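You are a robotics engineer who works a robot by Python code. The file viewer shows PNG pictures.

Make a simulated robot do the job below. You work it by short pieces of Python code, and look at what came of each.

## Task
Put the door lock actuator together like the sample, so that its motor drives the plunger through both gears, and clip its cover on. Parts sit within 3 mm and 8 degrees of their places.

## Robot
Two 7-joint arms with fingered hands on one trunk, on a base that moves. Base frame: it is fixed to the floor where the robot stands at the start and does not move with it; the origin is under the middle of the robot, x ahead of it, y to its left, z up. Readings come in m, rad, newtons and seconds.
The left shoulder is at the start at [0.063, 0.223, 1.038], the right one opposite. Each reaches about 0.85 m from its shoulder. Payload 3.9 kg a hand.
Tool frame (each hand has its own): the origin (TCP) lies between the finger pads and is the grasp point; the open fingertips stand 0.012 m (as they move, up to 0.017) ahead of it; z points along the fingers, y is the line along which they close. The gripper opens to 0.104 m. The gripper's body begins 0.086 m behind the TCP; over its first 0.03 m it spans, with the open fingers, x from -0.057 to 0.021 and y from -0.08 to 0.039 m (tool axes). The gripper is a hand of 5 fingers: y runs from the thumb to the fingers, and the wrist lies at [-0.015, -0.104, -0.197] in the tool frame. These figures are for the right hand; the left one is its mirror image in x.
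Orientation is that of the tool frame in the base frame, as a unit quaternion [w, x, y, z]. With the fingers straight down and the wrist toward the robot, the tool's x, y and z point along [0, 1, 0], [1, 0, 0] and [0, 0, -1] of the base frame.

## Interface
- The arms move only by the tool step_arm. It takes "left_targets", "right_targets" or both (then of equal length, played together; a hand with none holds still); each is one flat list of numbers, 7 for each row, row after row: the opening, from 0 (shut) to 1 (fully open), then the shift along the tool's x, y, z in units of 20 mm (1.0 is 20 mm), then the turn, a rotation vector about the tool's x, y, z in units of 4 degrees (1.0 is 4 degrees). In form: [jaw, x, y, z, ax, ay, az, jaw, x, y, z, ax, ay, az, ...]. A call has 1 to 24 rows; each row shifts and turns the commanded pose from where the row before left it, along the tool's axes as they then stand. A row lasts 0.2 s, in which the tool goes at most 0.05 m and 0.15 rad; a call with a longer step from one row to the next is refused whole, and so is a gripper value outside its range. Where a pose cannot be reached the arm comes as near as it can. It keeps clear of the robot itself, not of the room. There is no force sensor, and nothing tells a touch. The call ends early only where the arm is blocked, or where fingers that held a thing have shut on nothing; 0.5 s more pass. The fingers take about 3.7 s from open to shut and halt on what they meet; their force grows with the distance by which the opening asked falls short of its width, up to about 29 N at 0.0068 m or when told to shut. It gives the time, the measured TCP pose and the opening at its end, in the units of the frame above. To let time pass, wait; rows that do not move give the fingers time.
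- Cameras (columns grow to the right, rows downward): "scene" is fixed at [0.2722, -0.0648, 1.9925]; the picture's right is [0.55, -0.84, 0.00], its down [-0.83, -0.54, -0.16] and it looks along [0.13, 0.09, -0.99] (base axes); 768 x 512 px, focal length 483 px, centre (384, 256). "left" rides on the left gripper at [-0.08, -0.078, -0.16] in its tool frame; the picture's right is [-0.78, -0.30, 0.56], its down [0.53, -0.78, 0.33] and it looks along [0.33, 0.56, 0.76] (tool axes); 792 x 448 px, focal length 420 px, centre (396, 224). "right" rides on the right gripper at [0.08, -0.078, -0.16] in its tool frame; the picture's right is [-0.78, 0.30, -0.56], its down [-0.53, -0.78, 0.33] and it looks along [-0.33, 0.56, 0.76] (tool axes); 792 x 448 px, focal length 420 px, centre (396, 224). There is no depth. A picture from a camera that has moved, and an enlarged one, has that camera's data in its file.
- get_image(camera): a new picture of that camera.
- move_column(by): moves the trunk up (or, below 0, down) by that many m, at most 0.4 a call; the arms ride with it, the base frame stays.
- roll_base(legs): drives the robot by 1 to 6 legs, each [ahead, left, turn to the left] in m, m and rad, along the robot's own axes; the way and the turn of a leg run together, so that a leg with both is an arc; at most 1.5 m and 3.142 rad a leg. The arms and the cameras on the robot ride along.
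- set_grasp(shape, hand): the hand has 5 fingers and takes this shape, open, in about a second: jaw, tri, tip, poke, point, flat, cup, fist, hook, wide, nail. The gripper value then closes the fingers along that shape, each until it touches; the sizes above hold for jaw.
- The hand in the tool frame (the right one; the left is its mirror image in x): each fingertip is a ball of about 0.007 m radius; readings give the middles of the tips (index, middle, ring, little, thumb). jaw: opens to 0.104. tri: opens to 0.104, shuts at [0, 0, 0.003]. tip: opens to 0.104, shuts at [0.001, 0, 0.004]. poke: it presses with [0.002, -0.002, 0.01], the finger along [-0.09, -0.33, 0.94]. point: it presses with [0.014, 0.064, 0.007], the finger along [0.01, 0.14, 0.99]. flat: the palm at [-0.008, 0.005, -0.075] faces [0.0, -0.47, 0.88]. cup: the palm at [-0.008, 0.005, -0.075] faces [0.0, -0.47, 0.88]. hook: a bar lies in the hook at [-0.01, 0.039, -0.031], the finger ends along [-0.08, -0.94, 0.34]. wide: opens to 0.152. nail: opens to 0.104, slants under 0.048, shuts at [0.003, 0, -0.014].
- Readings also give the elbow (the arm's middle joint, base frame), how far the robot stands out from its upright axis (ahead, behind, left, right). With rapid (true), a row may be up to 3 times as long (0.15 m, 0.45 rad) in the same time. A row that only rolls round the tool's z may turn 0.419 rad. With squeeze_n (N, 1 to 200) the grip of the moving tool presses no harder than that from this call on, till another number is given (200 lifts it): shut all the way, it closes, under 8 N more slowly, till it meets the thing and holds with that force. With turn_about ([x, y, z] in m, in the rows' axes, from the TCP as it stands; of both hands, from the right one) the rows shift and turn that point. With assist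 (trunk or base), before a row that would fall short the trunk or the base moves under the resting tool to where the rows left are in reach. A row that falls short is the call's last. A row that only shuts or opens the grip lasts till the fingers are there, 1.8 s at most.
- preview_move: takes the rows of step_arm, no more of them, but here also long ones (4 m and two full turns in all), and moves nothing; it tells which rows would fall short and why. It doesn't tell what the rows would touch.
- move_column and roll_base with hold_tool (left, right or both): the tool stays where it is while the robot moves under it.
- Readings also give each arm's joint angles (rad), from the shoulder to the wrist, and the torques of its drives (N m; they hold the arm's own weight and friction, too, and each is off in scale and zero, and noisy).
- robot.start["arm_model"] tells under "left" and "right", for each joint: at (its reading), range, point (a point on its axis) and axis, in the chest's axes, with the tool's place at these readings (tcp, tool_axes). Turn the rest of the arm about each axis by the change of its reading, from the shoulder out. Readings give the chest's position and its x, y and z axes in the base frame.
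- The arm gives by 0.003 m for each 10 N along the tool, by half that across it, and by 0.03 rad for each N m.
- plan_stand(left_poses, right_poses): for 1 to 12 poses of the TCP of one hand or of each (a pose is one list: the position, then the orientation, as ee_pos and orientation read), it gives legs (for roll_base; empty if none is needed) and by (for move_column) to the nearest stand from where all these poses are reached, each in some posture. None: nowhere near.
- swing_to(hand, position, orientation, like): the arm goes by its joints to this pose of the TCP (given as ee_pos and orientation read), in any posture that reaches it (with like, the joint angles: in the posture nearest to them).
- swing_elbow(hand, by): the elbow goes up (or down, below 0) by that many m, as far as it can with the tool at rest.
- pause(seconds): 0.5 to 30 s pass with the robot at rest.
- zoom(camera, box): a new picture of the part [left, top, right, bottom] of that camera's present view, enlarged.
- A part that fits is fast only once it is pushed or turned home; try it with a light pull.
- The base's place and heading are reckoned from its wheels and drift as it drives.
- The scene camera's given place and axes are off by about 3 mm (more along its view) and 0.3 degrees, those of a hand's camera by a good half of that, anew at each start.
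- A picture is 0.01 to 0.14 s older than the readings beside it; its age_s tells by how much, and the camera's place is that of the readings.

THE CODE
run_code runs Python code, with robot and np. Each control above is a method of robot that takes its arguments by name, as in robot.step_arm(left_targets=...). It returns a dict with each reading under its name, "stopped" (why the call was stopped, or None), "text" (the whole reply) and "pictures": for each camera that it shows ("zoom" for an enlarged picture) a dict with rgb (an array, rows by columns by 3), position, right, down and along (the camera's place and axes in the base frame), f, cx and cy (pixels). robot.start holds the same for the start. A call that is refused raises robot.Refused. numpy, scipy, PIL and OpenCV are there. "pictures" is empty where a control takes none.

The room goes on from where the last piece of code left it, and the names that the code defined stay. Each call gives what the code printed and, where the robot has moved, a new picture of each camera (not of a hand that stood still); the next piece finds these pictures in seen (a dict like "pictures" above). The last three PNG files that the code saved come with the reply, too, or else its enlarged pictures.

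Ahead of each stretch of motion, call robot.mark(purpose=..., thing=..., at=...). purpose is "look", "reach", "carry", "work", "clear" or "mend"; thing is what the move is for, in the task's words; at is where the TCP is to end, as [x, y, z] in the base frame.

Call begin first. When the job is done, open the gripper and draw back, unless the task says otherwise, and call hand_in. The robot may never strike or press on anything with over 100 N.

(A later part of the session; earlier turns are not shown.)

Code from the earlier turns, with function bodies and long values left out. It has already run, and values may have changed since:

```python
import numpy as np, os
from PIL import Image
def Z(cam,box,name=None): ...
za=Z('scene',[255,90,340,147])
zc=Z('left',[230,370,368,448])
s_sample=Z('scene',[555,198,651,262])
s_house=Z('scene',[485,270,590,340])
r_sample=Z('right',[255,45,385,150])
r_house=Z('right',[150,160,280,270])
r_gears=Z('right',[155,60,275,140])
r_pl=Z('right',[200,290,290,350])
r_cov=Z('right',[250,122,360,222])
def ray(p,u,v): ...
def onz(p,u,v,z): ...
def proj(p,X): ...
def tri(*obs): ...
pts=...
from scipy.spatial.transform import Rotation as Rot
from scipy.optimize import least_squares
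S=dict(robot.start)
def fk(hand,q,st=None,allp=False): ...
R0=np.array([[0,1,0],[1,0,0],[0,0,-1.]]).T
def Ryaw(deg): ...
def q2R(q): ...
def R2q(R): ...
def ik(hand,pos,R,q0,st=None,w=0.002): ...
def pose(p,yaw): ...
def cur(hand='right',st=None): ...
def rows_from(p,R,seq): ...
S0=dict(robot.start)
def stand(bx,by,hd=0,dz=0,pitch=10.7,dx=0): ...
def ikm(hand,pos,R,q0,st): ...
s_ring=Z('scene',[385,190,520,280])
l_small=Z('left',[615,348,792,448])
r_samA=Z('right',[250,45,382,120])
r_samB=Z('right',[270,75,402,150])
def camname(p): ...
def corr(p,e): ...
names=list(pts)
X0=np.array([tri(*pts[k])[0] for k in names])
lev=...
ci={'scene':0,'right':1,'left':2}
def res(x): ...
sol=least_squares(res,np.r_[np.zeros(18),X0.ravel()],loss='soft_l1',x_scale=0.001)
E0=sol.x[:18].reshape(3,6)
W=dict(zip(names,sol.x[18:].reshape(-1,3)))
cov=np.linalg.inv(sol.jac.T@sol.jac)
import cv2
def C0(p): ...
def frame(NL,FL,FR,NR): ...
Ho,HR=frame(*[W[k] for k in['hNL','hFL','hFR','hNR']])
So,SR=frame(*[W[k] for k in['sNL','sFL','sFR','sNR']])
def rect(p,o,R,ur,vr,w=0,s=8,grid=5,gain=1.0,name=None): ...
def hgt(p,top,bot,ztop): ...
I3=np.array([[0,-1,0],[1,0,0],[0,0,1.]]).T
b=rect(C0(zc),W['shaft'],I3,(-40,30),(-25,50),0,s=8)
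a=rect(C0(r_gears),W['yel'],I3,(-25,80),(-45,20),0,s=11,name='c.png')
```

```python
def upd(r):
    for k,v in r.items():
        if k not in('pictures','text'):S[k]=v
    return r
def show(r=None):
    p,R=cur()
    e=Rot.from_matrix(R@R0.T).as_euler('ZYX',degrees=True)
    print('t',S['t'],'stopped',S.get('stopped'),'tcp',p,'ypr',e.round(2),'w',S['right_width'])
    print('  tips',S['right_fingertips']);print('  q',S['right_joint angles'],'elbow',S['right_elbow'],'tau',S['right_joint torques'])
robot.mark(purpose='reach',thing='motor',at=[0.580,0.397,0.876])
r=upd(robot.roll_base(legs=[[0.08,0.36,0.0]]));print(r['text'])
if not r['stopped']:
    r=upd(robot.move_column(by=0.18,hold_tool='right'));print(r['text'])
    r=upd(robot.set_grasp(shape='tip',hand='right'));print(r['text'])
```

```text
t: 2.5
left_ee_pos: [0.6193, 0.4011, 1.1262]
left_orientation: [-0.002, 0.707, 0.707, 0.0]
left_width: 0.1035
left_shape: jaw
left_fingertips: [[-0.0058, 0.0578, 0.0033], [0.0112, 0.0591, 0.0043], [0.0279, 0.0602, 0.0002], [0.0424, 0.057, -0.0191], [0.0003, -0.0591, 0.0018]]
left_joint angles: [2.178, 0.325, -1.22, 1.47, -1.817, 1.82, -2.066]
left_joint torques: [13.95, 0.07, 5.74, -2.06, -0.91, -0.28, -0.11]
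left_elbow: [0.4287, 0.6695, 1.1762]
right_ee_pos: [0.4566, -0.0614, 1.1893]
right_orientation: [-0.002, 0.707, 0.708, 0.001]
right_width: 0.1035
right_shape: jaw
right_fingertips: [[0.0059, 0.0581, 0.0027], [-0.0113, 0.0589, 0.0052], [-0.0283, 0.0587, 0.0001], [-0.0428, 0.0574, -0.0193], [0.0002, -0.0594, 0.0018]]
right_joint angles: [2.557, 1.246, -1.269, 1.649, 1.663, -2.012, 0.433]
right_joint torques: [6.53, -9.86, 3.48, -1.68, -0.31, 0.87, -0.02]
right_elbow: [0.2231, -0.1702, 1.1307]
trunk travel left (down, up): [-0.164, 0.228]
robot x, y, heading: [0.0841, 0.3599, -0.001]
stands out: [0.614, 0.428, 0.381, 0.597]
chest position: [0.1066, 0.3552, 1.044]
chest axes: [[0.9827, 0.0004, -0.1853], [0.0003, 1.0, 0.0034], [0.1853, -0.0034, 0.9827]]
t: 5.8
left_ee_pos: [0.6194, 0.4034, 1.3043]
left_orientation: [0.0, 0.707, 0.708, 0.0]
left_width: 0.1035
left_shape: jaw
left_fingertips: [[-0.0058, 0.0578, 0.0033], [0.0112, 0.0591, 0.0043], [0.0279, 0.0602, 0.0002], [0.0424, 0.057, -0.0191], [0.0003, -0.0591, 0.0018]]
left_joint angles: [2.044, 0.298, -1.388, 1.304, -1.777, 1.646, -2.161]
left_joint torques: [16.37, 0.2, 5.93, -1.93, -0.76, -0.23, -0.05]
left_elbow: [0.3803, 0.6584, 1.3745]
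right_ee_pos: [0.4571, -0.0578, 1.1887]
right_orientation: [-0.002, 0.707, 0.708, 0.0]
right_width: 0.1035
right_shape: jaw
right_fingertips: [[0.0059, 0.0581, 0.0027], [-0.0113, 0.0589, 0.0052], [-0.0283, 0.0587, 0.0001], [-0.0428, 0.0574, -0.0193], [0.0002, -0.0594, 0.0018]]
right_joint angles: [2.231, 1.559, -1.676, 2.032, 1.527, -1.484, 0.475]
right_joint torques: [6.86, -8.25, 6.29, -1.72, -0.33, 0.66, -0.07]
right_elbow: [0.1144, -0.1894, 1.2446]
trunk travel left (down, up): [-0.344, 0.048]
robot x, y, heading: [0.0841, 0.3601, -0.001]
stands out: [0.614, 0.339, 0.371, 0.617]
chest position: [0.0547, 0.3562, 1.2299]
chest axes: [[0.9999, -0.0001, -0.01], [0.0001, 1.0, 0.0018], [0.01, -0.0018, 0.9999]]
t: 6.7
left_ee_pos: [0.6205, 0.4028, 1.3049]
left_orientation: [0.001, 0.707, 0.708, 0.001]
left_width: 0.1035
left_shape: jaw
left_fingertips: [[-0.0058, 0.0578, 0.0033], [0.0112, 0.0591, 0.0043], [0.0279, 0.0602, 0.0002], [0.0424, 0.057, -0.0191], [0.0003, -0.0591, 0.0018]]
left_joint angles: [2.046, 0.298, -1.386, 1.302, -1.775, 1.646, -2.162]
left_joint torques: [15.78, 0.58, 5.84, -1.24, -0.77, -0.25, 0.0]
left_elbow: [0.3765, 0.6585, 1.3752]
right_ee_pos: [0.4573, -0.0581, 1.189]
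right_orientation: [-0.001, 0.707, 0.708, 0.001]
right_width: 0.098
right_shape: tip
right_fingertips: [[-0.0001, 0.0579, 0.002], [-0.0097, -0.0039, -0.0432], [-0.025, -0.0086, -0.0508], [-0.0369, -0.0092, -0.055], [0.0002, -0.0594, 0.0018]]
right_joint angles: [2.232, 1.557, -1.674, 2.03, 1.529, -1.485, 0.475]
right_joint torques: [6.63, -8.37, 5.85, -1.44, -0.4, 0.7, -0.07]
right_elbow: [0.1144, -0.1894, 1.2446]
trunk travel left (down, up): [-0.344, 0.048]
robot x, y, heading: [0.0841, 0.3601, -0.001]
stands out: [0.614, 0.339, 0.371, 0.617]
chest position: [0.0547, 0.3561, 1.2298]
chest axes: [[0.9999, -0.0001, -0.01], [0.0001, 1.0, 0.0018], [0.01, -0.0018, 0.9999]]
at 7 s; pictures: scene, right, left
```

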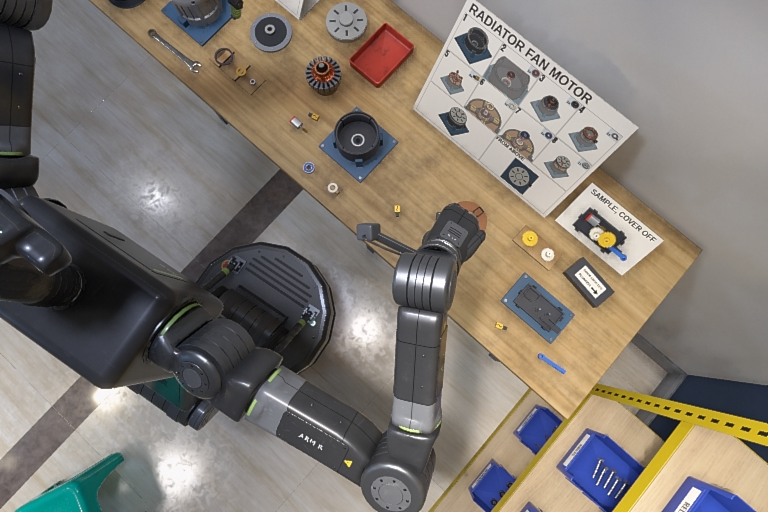

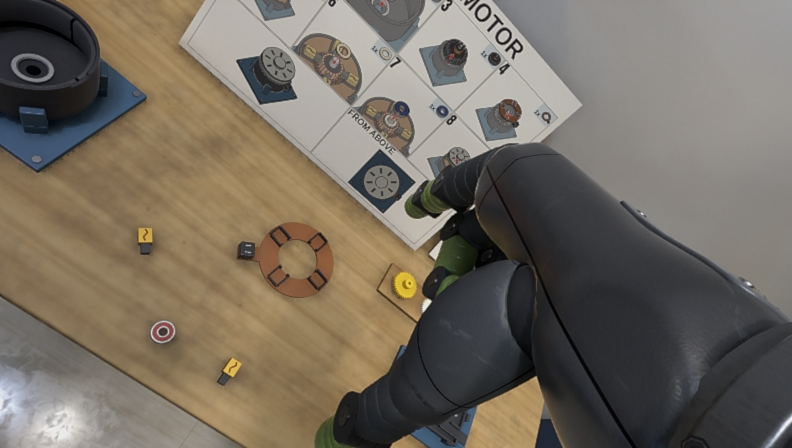

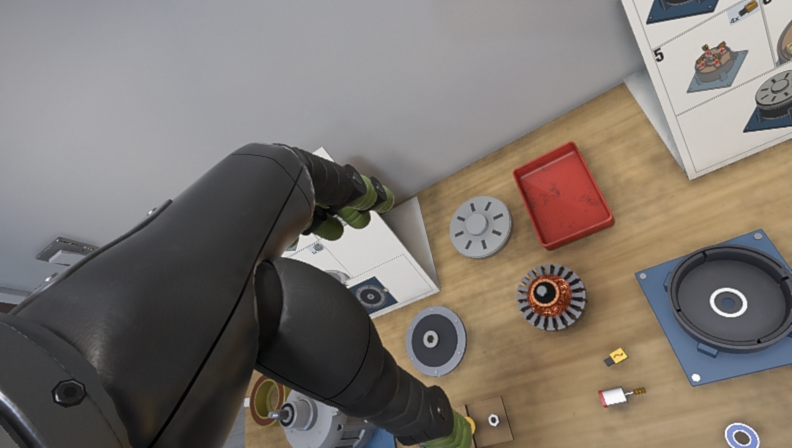

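```python
from scipy.spatial.transform import Slerp
lm=Z('left',[560,345,692,420])
def path(p,R,wps,v=0.04,w=0.12,nmin=2,rnd=0.0):
    """wps: list of (pos,R); eased, corner-rounded samples, one per row"""
    P=[np.array(p,float)]+[np.array(a,float) for a,_ in wps];Rs=Rot.from_matrix([R]+[b for _,b in wps])
    L=[max(np.linalg.norm(P[i+1]-P[i])/v,(Rs[i].inv()*Rs[i+1]).magnitude()/w,1e-6) for i in range(len(P)-1)]
    s=np.r_[0,np.cumsum(L)];n=max(nmin,int(np.ceil(s[-1]+(1.5 if s[-1]>2 else 0))))
    wt=np.ones(n)
    if n>=5:wt[0]=wt[-1]=0.45;wt[1]=wt[-2]=0.85
    elif n>=3:wt[0]=wt[-1]=0.7
    t=np.minimum(np.cumsum(wt)/wt.sum()*s[-1],s[-1]);sl=Slerp(s,Rs);P=np.array(P)
    return [(np.array([np.interp(x,s,P[:,k]) for k in range(3)]),sl(x).as_matrix()) for x in t]
JAW=[1.0];CMD=[None]
def go(wps,jaw=None,v=0.04,w=0.12,nmin=2,frm='meas',preview=False,**kw):
    p,R=cur() if (frm=='meas' or CMD[0] is None) else CMD[0]
    pa=path(p,R,wps,v,w,nmin);j=JAW[0] if jaw is None else jaw
    js=j if hasattr(j,'__len__') else [j]*len(pa)
    js=list(js)+[js[-1]]*(len(pa)-len(js))
    rows=rows_from(p,R,[(a,b,c) for a,(b,c) in zip(js,pa)])
    if preview:
        print(len(pa),robot.preview_move(right_targets=rows)['text']);return
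    r=upd(robot.step_arm(right_targets=rows,**kw));JAW[0]=js[len(pa)-1];CMD[0]=pa[-1]
    pm,Rm=cur();print('rows',len(pa),'err mm',((pm-pa[-1][0])*1000).round(1),'deg',np.degrees(Rot.from_matrix(Rm@pa[-1][1].T).as_rotvec()).round(2))
    if r['stopped']:print(r['text'])
    show();return r
print(proj(lm,W['shaft']))
go([([0.575,0.36,1.0],Ryaw(-8.5)),([0.580,0.397,0.925],Ryaw(-8.5))],jaw=0.4,preview=True)
```

```text
[396.2871 316.1397]
16 every row is in reach
right fingertips at the last pose, as now bent (base frame): [[0.637, 0.388, 0.924], [0.574, 0.389, 0.973], [0.569, 0.373, 0.981], [0.565, 0.363, 0.987], [0.52, 0.406, 0.924]]
at 9 s; pictures: scene, 044_zoom.png
```

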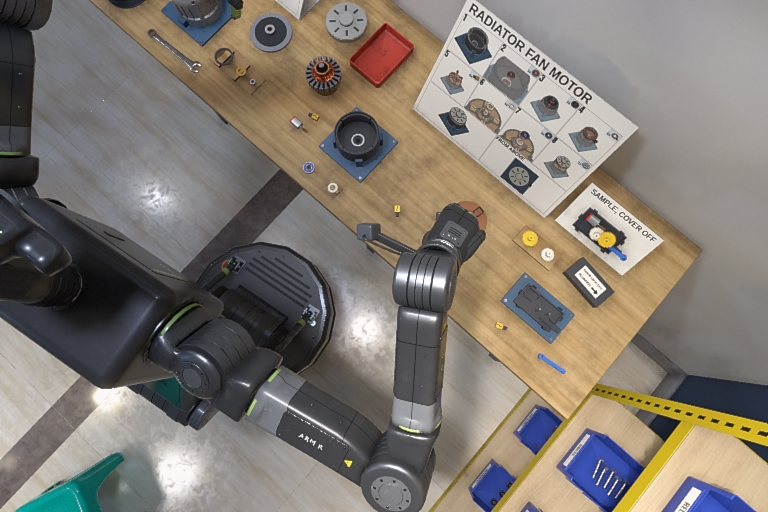

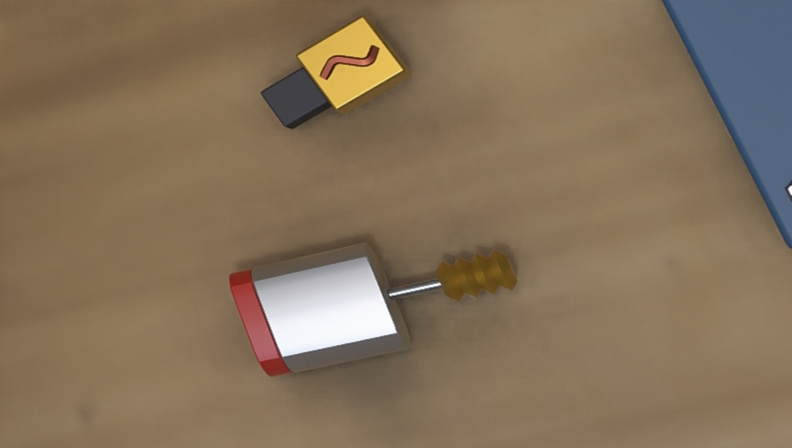

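```python
X=onz(lm,389,294,0.868);print(X)
v1_fan=Z('right',[0,40,230,175])
v1_idx=Z('right',[355,165,487,240]);v1_tips=S['right_fingertips'];v1_pose=cur()
ax=Ryaw(-8.5)[:,0]
tg=X+ax*0.009;tg[2]=0.925
go([([0.577,0.36,1.0],Ryaw(-8.5)),(tg,Ryaw(-8.5))],jaw=0.38)
```

```text
[0.5825 0.3863 0.868 ]
rows 16 err mm [0.6 1.6 2.2] deg [ 0.16 -0.01  0.15]
t 16.3 stopped None tcp [0.5844 0.3968 0.9272] ypr [-8.35  0.01  0.16] w 0.0385
  tips [[-0.0001, 0.0284, 0.004], [-0.009, -0.004, -0.047], [-0.024, -0.0074, -0.0541], [-0.0362, -0.0084, -0.0619], [-0.0003, -0.0286, 0.0025]]
  q [1.536, 0.138, -1.841, 1.574, 0.859, -1.361, 1.761] elbow [0.4186, 0.1115, 1.2079] tau [17.32, -0.03, 6.35, -0.25, -0.73, -0.17, -0.1]
at 16 s; pictures: scene, right, 047_zoom.png, 048_zoom.png
```

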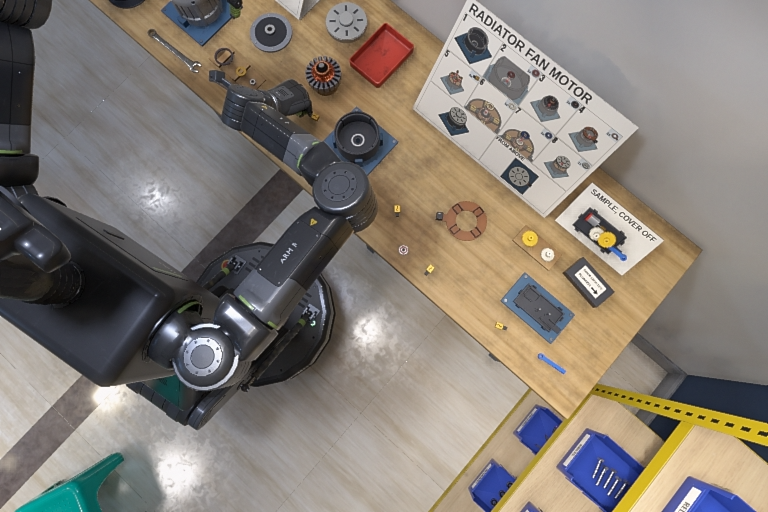

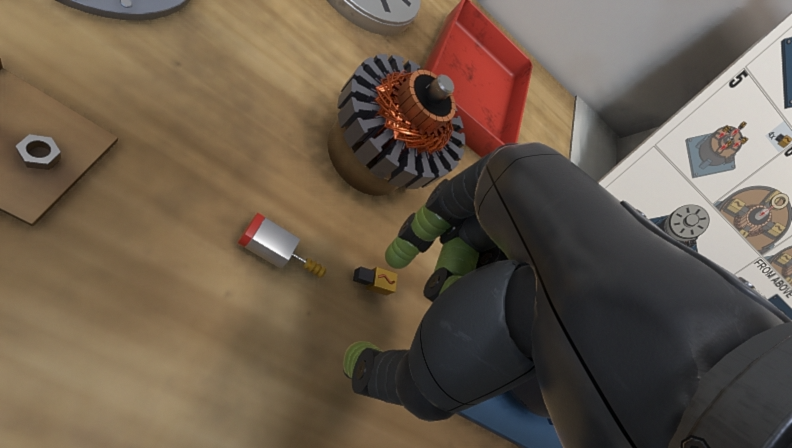

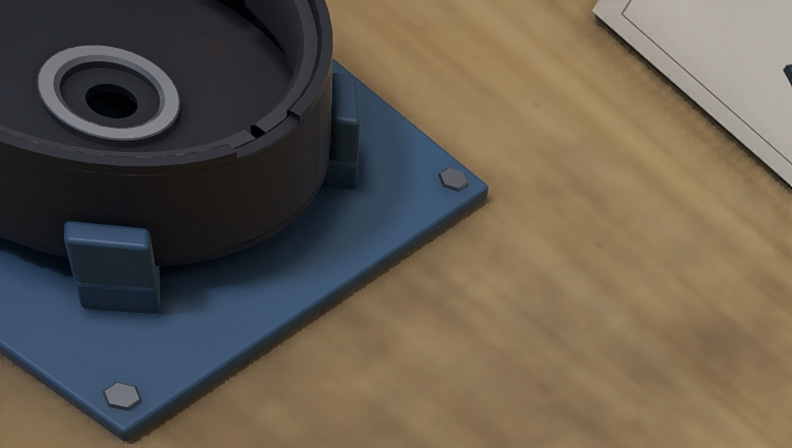

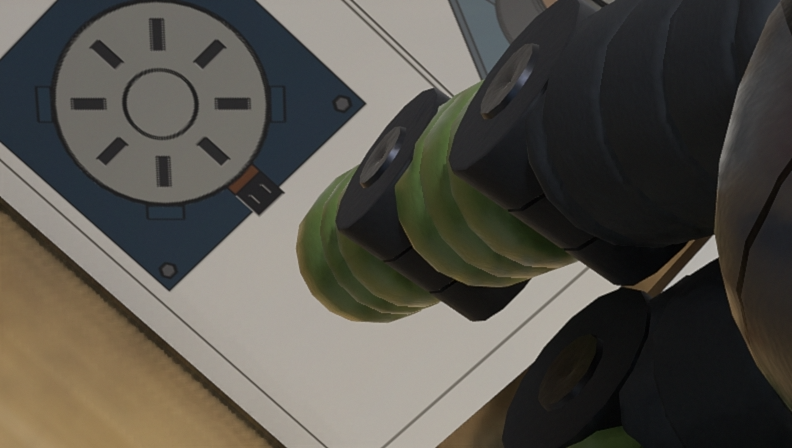

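```python
r=robot.get_image(camera='right');print(r.keys(),r['text'])
m1=Z('right',[220,205,352,285])
t1=Z('right',[300,225,460,385])
def tcp_from_cam(p):
    Rc=np.array([p['right'],p['down'],p['along']]).T
    R=Rc@RC.T;u,_,vt=np.linalg.svd(R);R=u@vt
    return np.array(p['position'])-R@PC,R
p0=robot.start['pictures']['right'];pp,RR=cur('right',S0)
print(RR.T@(p0['position']-pp),RR.T@np.array([p0['right'],p0['down'],p0['along']]).T)
pp,RR=cur();print(RR.T@(m1['position']-pp),RR.T@np.array([m1['right'],m1['down'],m1['along']]).T)
print(seen['right']['position'],m1['position'],t1['position'])
def draw(p,items,name,gain=1.0):
    im=np.ascontiguousarray((255*(p['rgb']/255.)**(1/gain)).astype(np.uint8))
    for X,rad,col in items:
        uv=proj(p,X)-0.5;d=(np.array(X)-p['position'])@p['along']
        c=tuple(int(round(a*16)) for a in uv)
        cv2.circle(im,c,int(16*max(1,rad*p['f']/d)),col,1,cv2.LINE_AA,4);cv2.circle(im,c,24,col,-1,cv2.LINE_AA,4)
    Image.fromarray(im).save(name)
tp=np.array(S['right_fingertips'])
draw(t1,[(pp+RR@tp[0],0.007,(255,0,0)),(pp+RR@tp[4],0.007,(255,0,0)),(pp,0.0005,(255,255,0))],'a.png',1.4)
Image.fromarray(m1['rgb']).save('b.png')
```

```text
dict_keys(['stopped', 'text', 'taken', 'pictures']) taken
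[ 0.0789 -0.0782 -0.1624] [[-0.7763 -0.5347 -0.3341]
 [ 0.2955 -0.7767  0.5563]
 [-0.5569  0.3331  0.7609]]
[ 0.081  -0.0786 -0.1617] [[-0.7767 -0.5345 -0.3332]
 [ 0.2964 -0.777   0.5553]
 [-0.5558  0.3327  0.7619]]
[0.5184 0.4879 1.0891] [0.5184 0.4879 1.0891] [0.5184 0.4879 1.0891]
at 16 s; pictures: a.png, b.png
```

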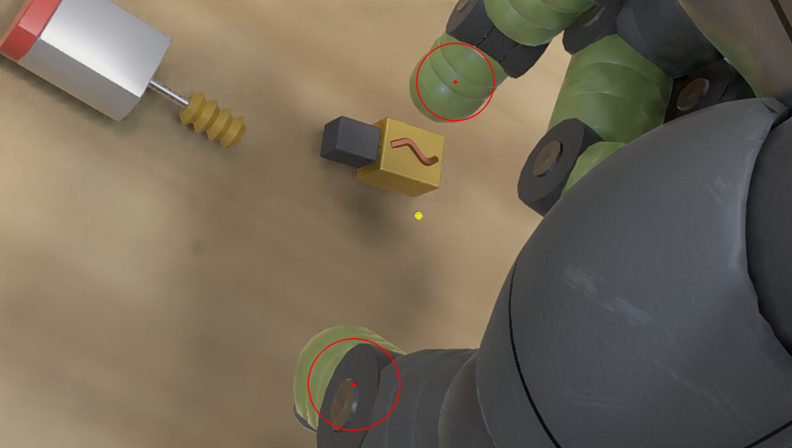

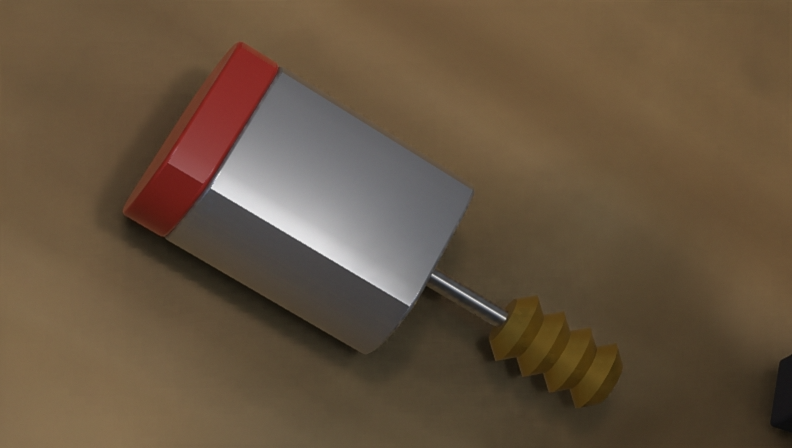

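```python
print(tri((m1,431,279),(lm,389,294)))
print(tri((m1,409,305),(lm,398,333)),tri((m1,211,188),(lm,283,357)),tri((m1,168,163),(lm,262,361)))
o=np.array([0.5825,0.3863,0.868]);Rm=Rot.from_euler('z',-8.5,degrees=True).as_matrix()@I3
a=rect(m1,o,Rm,(-35,30),(-18,18),0,s=10,gain=1.2);b=rect(lm,o,Rm,(-35,30),(-18,18),0,s=10)
c=rect(m1,o,Rm,(-35,30),(-18,18),7.5,s=10,gain=1.2);d=rect(lm,o,Rm,(-35,30),(-18,18),7.5,s=10)
Image.fromarray(np.vstack([np.hstack([a,b]),np.hstack([c,d])])).save('a.png')
```

```text
(array([0.6031, 0.4074, 0.8438]), [26.24, 26.24])
(array([0.5963, 0.4097, 0.8494]), [27.02, 27.02]) (array([0.5975, 0.4331, 0.859 ]), [27.19, 27.19]) (array([0.5977, 0.4375, 0.8609]), [27.38, 27.38])
at 16 s; pictures: a.png
```

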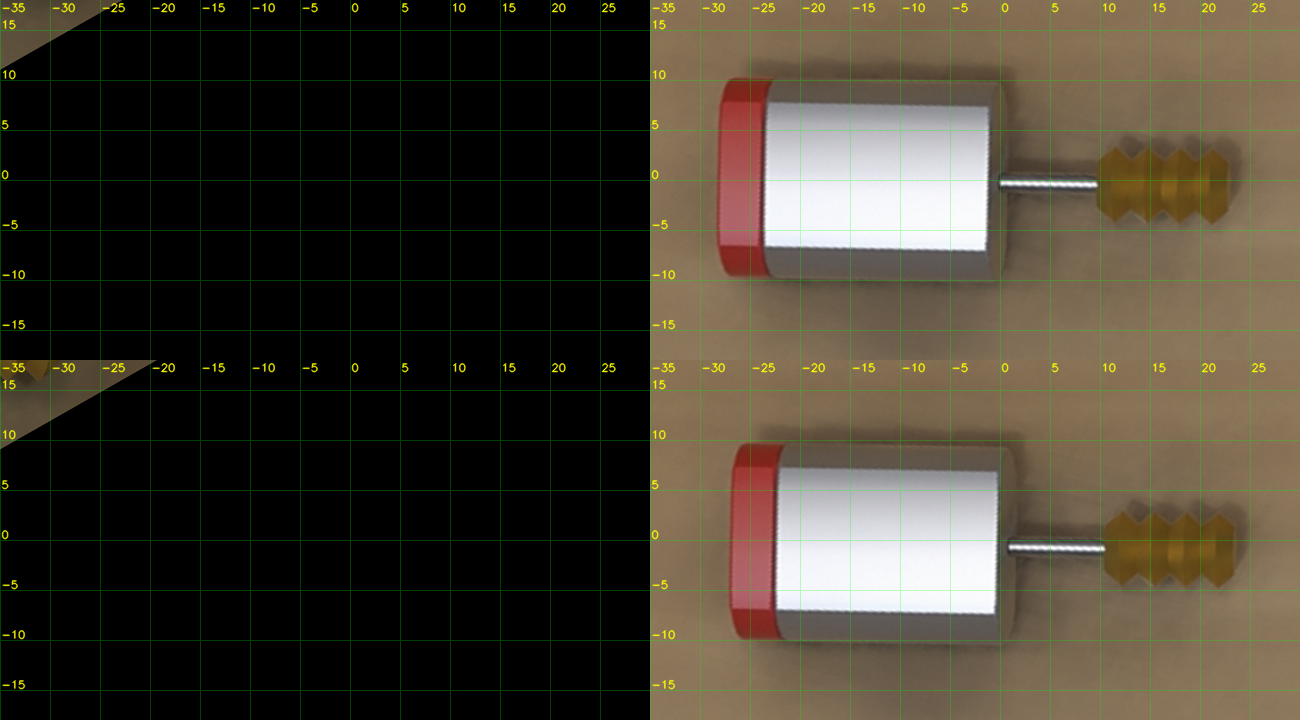

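```python
print(onz(m1,431,279,0.868), onz(t1,412,152,0.873), onz(lm,350,62,0.873))
l=robot.get_image(camera='left')['pictures']['left'];Image.fromarray(l['rgb']).save('a.png')
rr=robot.get_image(camera='right')['pictures']['right'];Image.fromarray(rr['rgb']).save('b.png')
sz=Z('scene',[200,40,400,173]);Image.fromarray(sz['rgb']).save('c.png')
```

```text
[0.6128 0.431  0.868 ] [0.6199 0.3712 0.873 ] [0.6225 0.3688 0.873 ]
at 16 s; pictures: a.png, b.png, c.png
```

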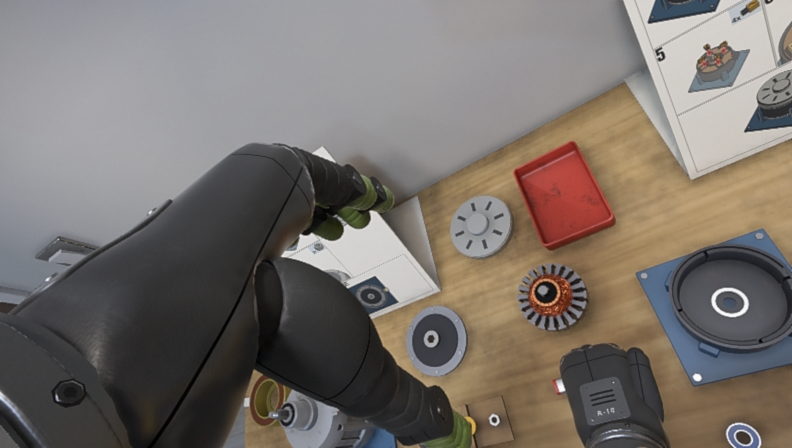

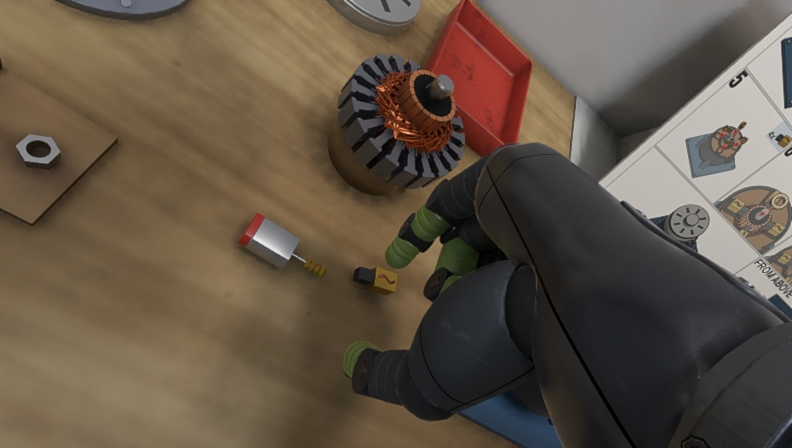

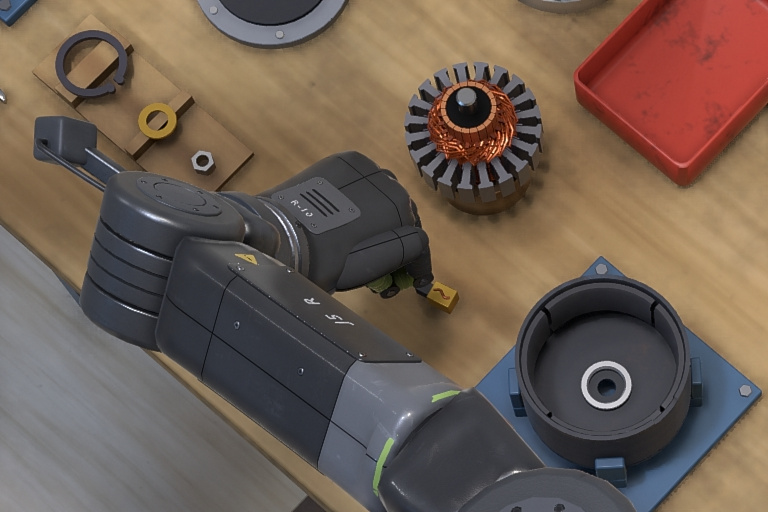

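```python
A,e=tri((rr,444,83),(l,541,289),(sz,466,96));print(A,e)
print(tri((rr,444,83),(l,541,289)))
for z in(0.90,0.91,0.92,0.93,0.94):print(z,onz(l,552,298,z),onz(l,552,331,z),onz(sz,473,130,z),onz(sz,473,199,z))
o=onz(m1,431,279,0.868)
a=rect(m1,o,I3,(-35,30),(-18,18),0,s=10,gain=1.2)
c=rect(m1,o,I3,(-35,30),(-18,18),7.5,s=10,gain=1.2)
Image.fromarray(np.hstack([a,c])).save('a.png')
lz=Z('left',[490,290,710,448])
rect(lz,np.array([cur()[0][0],cur()[0][1],0.99]),I3,(-90,80),(-50,130),0,s=5,grid=10,gain=1.4,name='b.png');
```

```text
[0.7123 0.3997 0.9452] [2.12, 2.46, 4.09]
(array([0.712 , 0.4013, 0.9482]), [0.34, 0.34])
0.9 [0.7108 0.4022 0.9   ] [0.6739 0.4228 0.9   ] [0.7114 0.399  0.9   ] [0.6727 0.3726 0.9   ]
0.91 [0.7078 0.4008 0.91  ] [0.6715 0.4211 0.91  ] [0.7074 0.3947 0.91  ] [0.6691 0.3686 0.91  ]
0.92 [0.7048 0.3994 0.92  ] [0.6691 0.4193 0.92  ] [0.7034 0.3905 0.92  ] [0.6654 0.3646 0.92  ]
0.93 [0.7018 0.398  0.93  ] [0.6668 0.4176 0.93  ] [0.6993 0.3862 0.93  ] [0.6617 0.3606 0.93  ]
0.94 [0.6987 0.3966 0.94  ] [0.6644 0.4158 0.94  ] [0.6953 0.382  0.94  ] [0.6581 0.3566 0.94  ]
at 16 s; pictures: a.png, b.png
```

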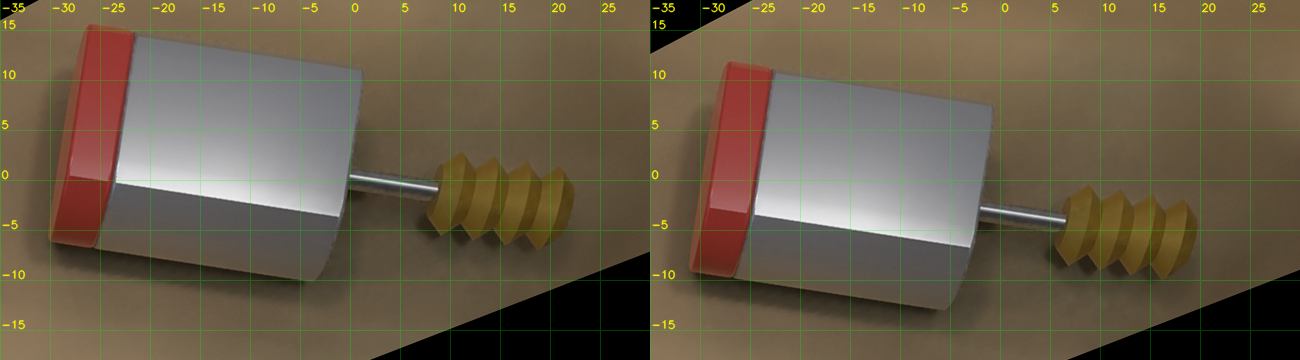

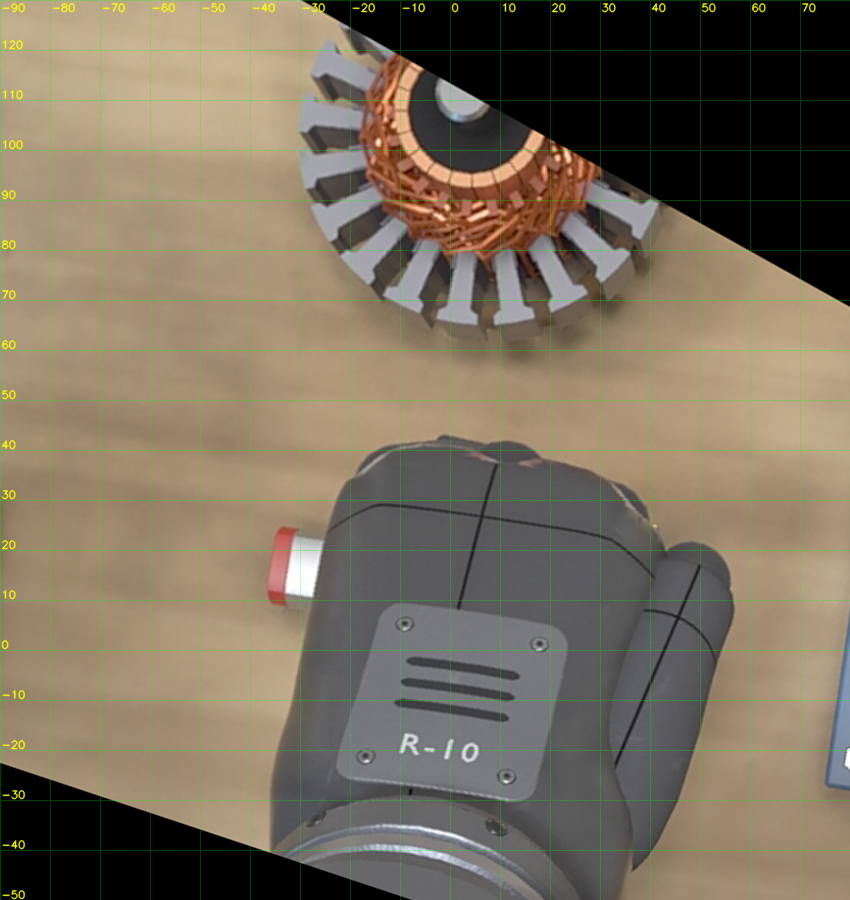

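```python
ax=Ryaw(-8.5)[:,0]
gm=np.array([0.6135,0.4322,0])+ax*0.0085
robot.mark(purpose='reach',thing='motor',at=[float(gm[0]),float(gm[1]),0.875])
go([([gm[0],gm[1],0.897],Ryaw(-8.5))],jaw=0.33,v=0.025)
m2=Z('right',[275,250,425,400]);m2s=dict(S)
m2b=Z('right',[290,275,422,350])
pp,RR=cur();print(RR.T@(m2['position']-pp))
tp=np.array(S['right_fingertips'])
draw(m2,[(pp+RR@tp[0],0.007,(255,0,0)),(pp+RR@tp[4],0.008,(255,0,0)),(pp,0.0005,(255,255,0))],'a.png',1.4)
o=np.array([0.6131,0.4328,0.868])
Image.fromarray(np.vstack([np.hstack([rect(m,o,Rm,(-35,30),(-18,18),w,s=10,gain=1.2) for m in(m1,m2b)]) for w in(0,7.5)])).save('b.png')
Image.fromarray(m2b['rgb']).save('c.png')
```

```text
rows 4 err mm [-1.8 -1.6  0.3] deg [-0.25 -0.06 -0.42]
t 17.7 stopped None tcp [0.613  0.439  0.8973] ypr [-8.92 -0.1  -0.24] w 0.0333
  tips [[0.0004, 0.0236, 0.005], [-0.009, -0.004, -0.047], [-0.024, -0.0074, -0.0541], [-0.0362, -0.0084, -0.0619], [0.0004, -0.0252, 0.0036]]
  q [1.445, -0.024, -1.831, 1.279, 0.836, -1.297, 1.677] elbow [0.4175, 0.1664, 1.1811] tau [17.36, -0.65, 5.33, 0.08, -0.88, 0.01, -0.01]
[ 0.0809 -0.0772 -0.1592]
at 18 s; pictures: scene, right, a.png, b.png, c.png
```

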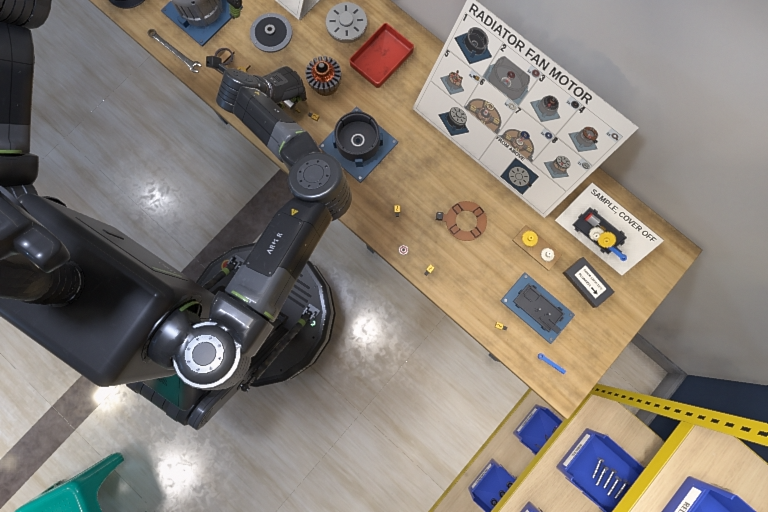

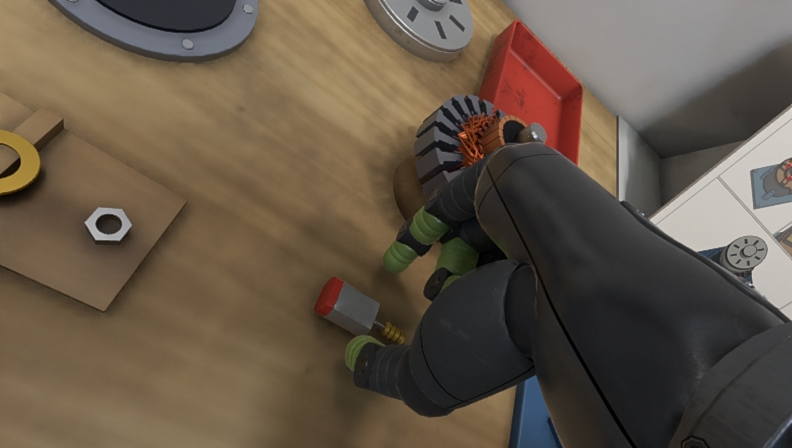

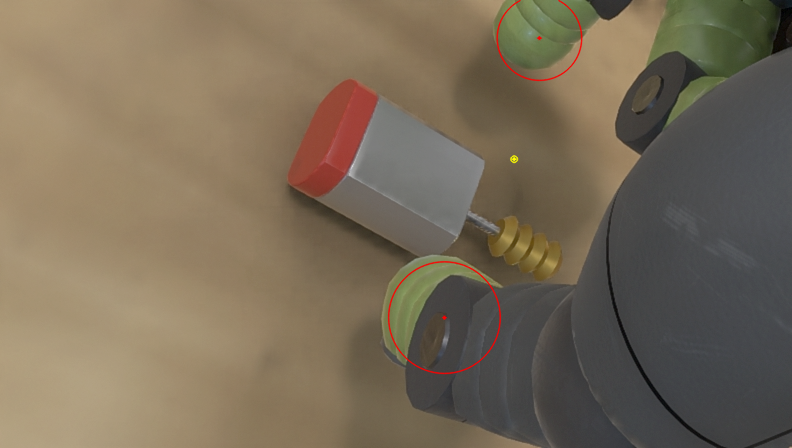

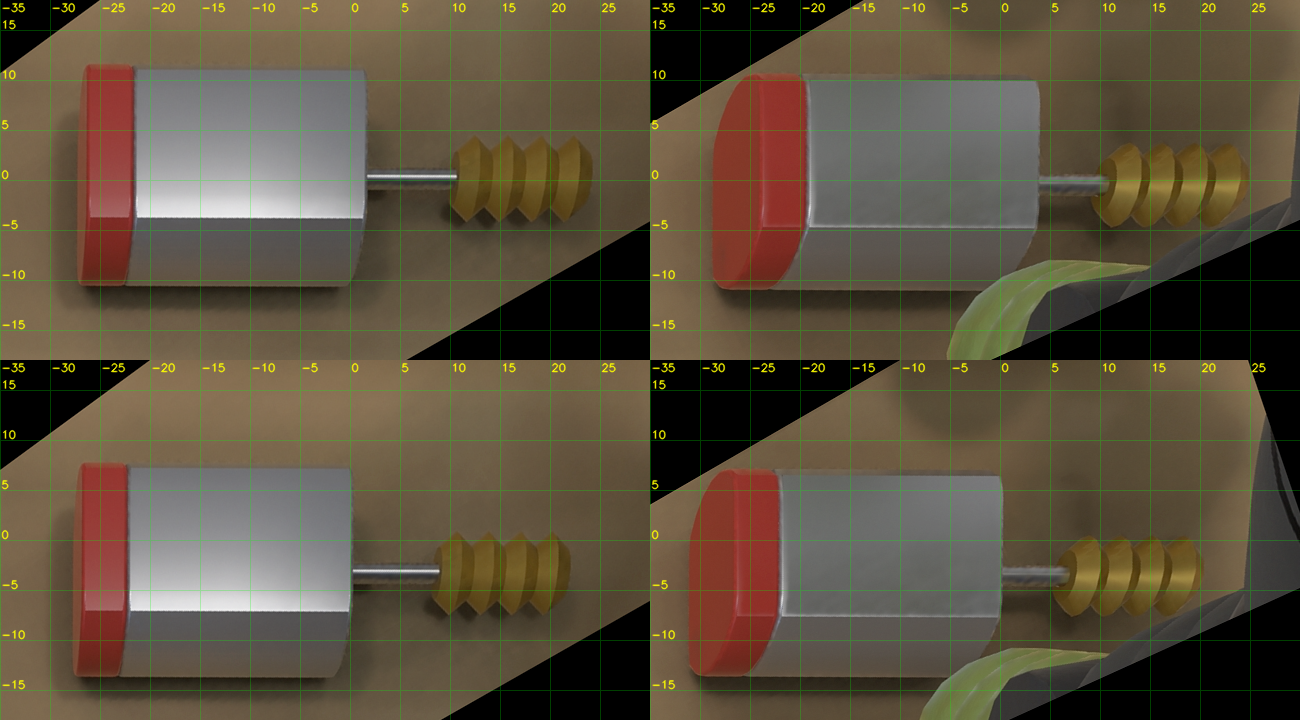

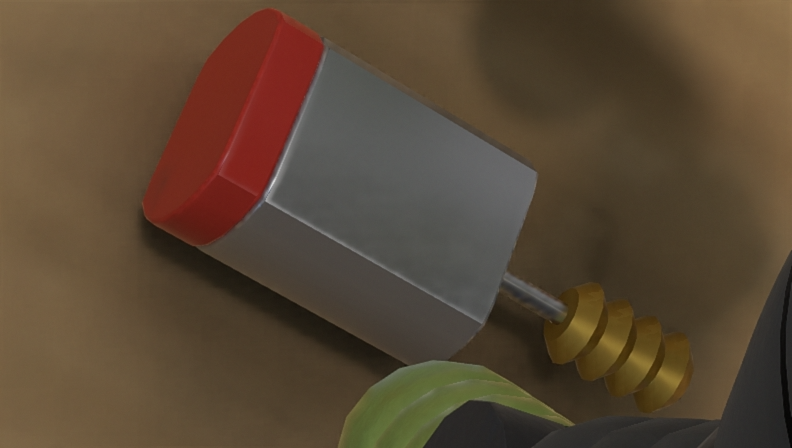

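```python
RC=np.array([[-0.7765,-0.5346,-0.3336],[0.296,-0.7768,0.5558],[-0.5563,0.3329,0.7614]]);PC=np.array([0.08,-0.078,-0.16])
LOG=[]
def campose():
    p=robot.get_image(camera='right')['pictures']['right'];return tcp_from_cam(p)
def rel(d,R=None,**kw):
    p,Rn=cur();R=Rn if R is None else R
    return go([(p+np.array(d),R)],**kw)
def grip(j,n=1,**kw):
    r=upd(robot.step_arm(right_targets=[j,0,0,0,0,0,0]*n,**kw));JAW[0]=j
    if r['stopped']:print(r['text'])
    show();return r
print(campose()[0])
rel([0.0005,0.0005,-0.0198],Ryaw(-8.6),v=0.012)
print(campose()[0])
m3=Z('right',[310,260,442,350])
grip(0.0,squeeze_n=10)
print(campose()[0])
m4=Z('right',[310,260,442,350])
```

```text
[0.6138 0.4397 0.8965]
rows 2 err mm [-0.1  0.6 -0.3] deg [0.02 0.32 0.32]
t 18.5 stopped None tcp [0.6134 0.4401 0.8772] ypr [-8.28  0.32 -0.02] w 0.0333
  tips [[0.0004, 0.0236, 0.005], [-0.009, -0.004, -0.047], [-0.024, -0.0074, -0.0541], [-0.0362, -0.0084, -0.0619], [0.0004, -0.0252, 0.0036]]
  q [1.408, -0.03, -1.841, 1.25, 0.81, -1.262, 1.674] elbow [0.4143, 0.1627, 1.1685] tau [17.74, -0.89, 5.56, 0.25, -0.82, -0.12, 0.0]
[0.6143 0.4401 0.8776]
t 20.3 stopped None tcp [0.6135 0.4403 0.878 ] ypr [-8.27  0.17  0.15] w 0.0142
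  tips [[0.0013, 0.0119, 0.0041], [-0.0089, -0.003, -0.0531], [-0.0253, -0.0076, -0.0607], [-0.0365, -0.0068, -0.0668], [-0.0001, -0.0131, 0.0016]]
  q [1.408, -0.031, -1.841, 1.248, 0.812, -1.262, 1.672] elbow [0.4143, 0.1627, 1.1685] tau [16.32, -0.8, 5.03, 0.21, -0.44, -0.1, -0.13]
[0.6144 0.4403 0.8788]
at 20 s; pictures: scene, right, 065_zoom.png, 068_zoom.png
```

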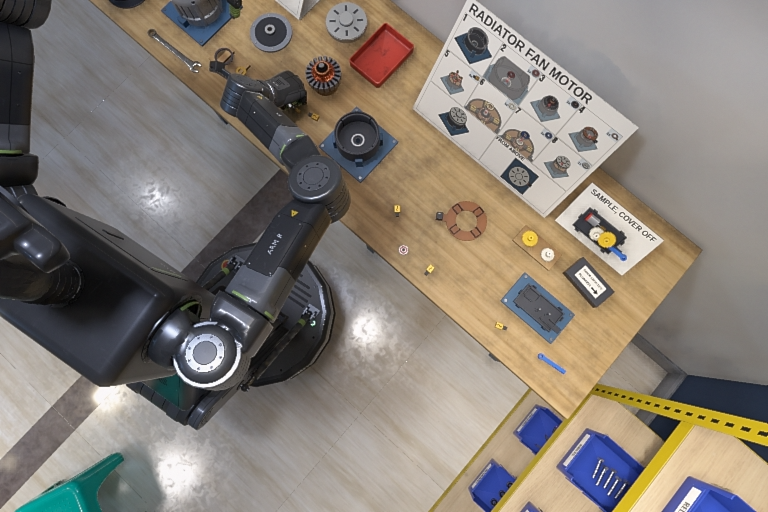

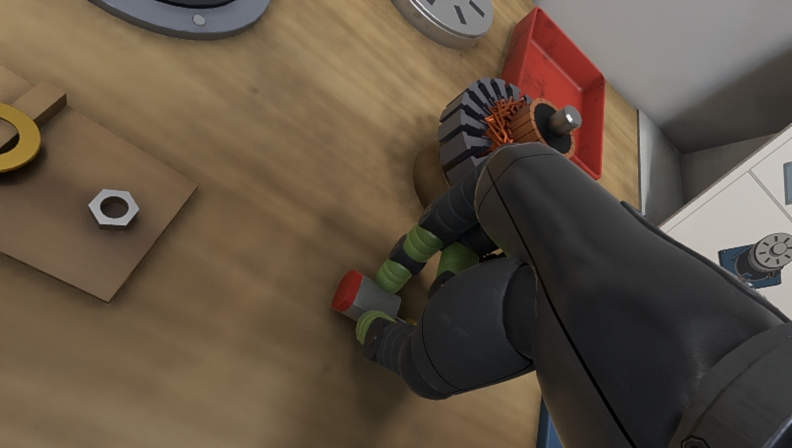

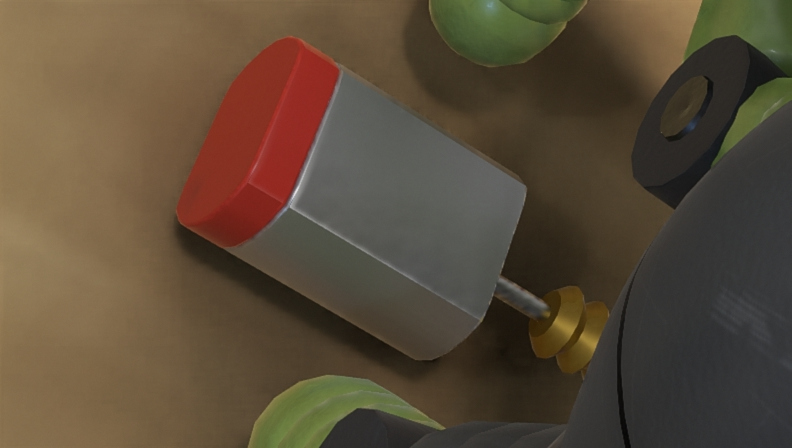

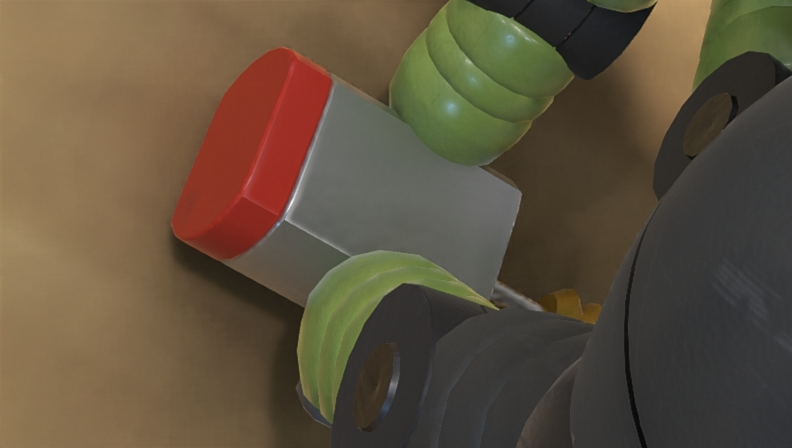

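```python
o=np.array([0.6131,0.4328,0.868])
Image.fromarray(np.vstack([np.hstack([rect(m,o,Rm,(-35,30),(-18,18),7.5,s=10,gain=1.2) for m in ms]) for ms in((m1,m2b),(m3,m4))])).save('b.png')
pc,Rc=tcp_from_cam(m4);tp=np.array(S['right_fingertips'])
for n,uv,t in(('index',(462,98),tp[0]),('thumb',(378,332),tp[4])):
    print(n,'nominal',(Rm.T@(pc+Rc@t-o)*1000).round(1),proj(m4,pc+Rc@t))
    for z in(0.874,0.876,0.878,0.880,0.882):print('   ',(Rm.T@(onz(m4,*uv,z)-o)*1000).round(1))
draw(m4,[(pc+Rc@tp[0],0.007,(255,0,0)),(pc+Rc@tp[4],0.007,(255,0,0))],'a.png',1.3)
print(tri((m1,211,188),(m2b,266,201),(m3,290,207),(m4,285,219)),tri((m1,409,305),(m2b,483,323),(m3,479,321)))
print(tri((m1,168,163),(m2b,220,174),(m3,251,183),(m4,245,195)))
```

```text
index nominal [-9.  12.   6.7] [458.4955 100.0103]
    [-8.4 12.8  6. ]
    [-9.4 11.7  8. ]
    [-10.3  10.6  10. ]
    [-11.3   9.5  12. ]
    [-12.2   8.4  14. ]
thumb nominal [ -7.5 -12.9   9.2] [400.036  340.6892]
    [ -8.3 -12.    6. ]
    [ -9.2 -12.8   8. ]
    [-10.2 -13.6  10. ]
    [-11.1 -14.4  12. ]
    [-12.1 -15.2  14. ]
(array([0.6084, 0.4559, 0.8771]), [0.31, 0.23, 0.23, 0.45]) (array([0.6056, 0.4345, 0.8764]), [0.25, 0.23, 0.05])
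(array([0.6089, 0.4604, 0.8776]), [0.24, 0.26, 0.26, 0.45])
at 20 s; pictures: b.png, a.png
```

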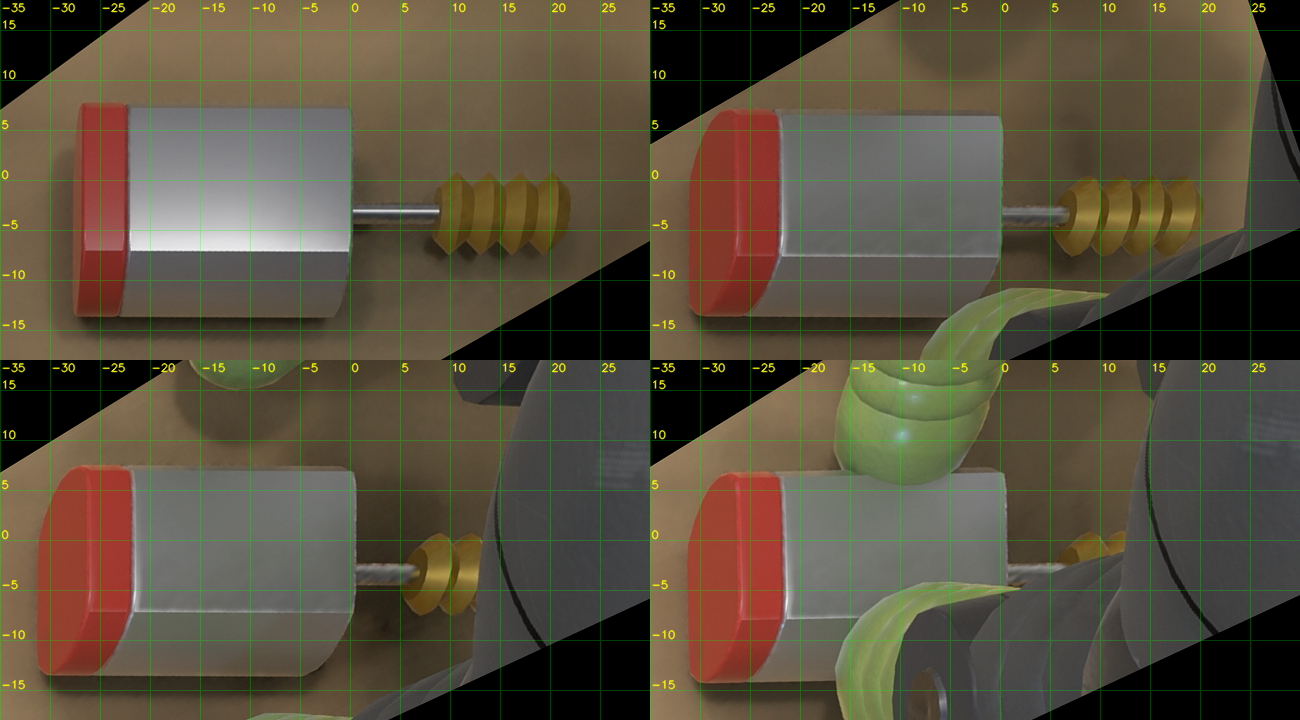

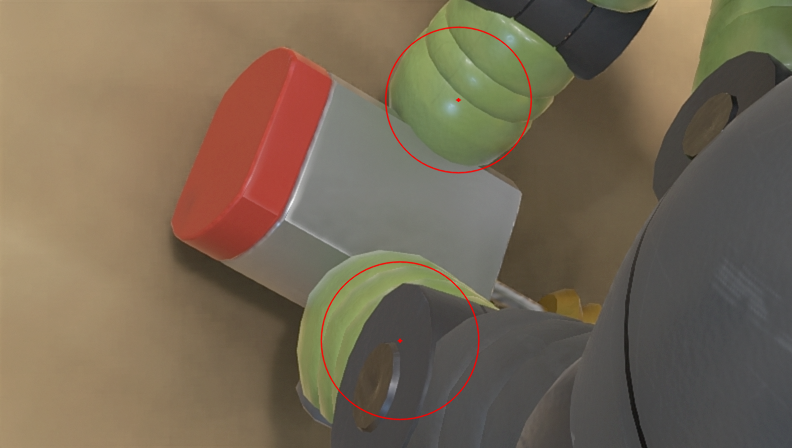

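```python
robot.mark(purpose='mend',thing='motor',at=[0.6135,0.4403,0.872])
grip(0.27)
pc,_=campose();print(pc)
rel([0,0,0.8725-pc[2]],v=0.012,nmin=1)
print(campose()[0])
m5=Z('right',[310,250,442,340])
grip(0.0,squeeze_n=8)
print(campose()[0])
m6=Z('right',[310,250,442,340])
```

```text
t 21.8 stopped None tcp [0.6137 0.4398 0.8768] ypr [-8.27  0.34  0.14] w 0.0307
  tips [[-0.0003, 0.0211, 0.004], [-0.0078, -0.0041, -0.0484], [-0.0249, -0.006, -0.0566], [-0.0366, -0.0086, -0.0625], [0.0001, -0.0227, 0.0017]]
  q [1.407, -0.031, -1.843, 1.248, 0.81, -1.262, 1.674] elbow [0.4178, 0.1649, 1.1701] tau [17.91, -1.54, 5.55, -0.01, -0.78, -0.07, -0.05]
[0.6139 0.4401 0.8779]
rows 1 err mm [ 0.2 -0.1  0.8] deg [-0.01 -0.16 -0.  ]
t 22.7 stopped None tcp [0.6139 0.4397 0.8722] ypr [-8.27  0.17  0.15] w 0.031
  tips [[-0.0003, 0.0211, 0.004], [-0.0084, -0.0047, -0.0475], [-0.0248, -0.007, -0.0554], [-0.0362, -0.0087, -0.0623], [0.0001, -0.0227, 0.0017]]
  q [1.365, -0.026, -1.798, 1.241, 0.763, -1.281, 1.651] elbow [0.4151, 0.1613, 1.157] tau [17.07, -1.42, 5.04, 0.67, -0.54, -0.11, -0.03]
[0.6149 0.4414 0.8718]
t 24.5 stopped None tcp [0.614  0.4393 0.8724] ypr [-8.35  0.17  0.15] w 0.0154
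  tips [[0.0011, 0.0147, 0.004], [-0.0077, -0.0042, -0.0522], [-0.025, -0.0062, -0.0609], [-0.0357, -0.0071, -0.0676], [0.0001, -0.0157, 0.0029]]
  q [1.367, -0.026, -1.799, 1.241, 0.763, -1.281, 1.651] elbow [0.4151, 0.1613, 1.157] tau [15.89, -1.96, 5.12, 0.57, -0.34, 0.11, -0.08]
[0.6149 0.4408 0.872 ]
at 24 s; pictures: scene, right, 074_zoom.png, 077_zoom.png
```

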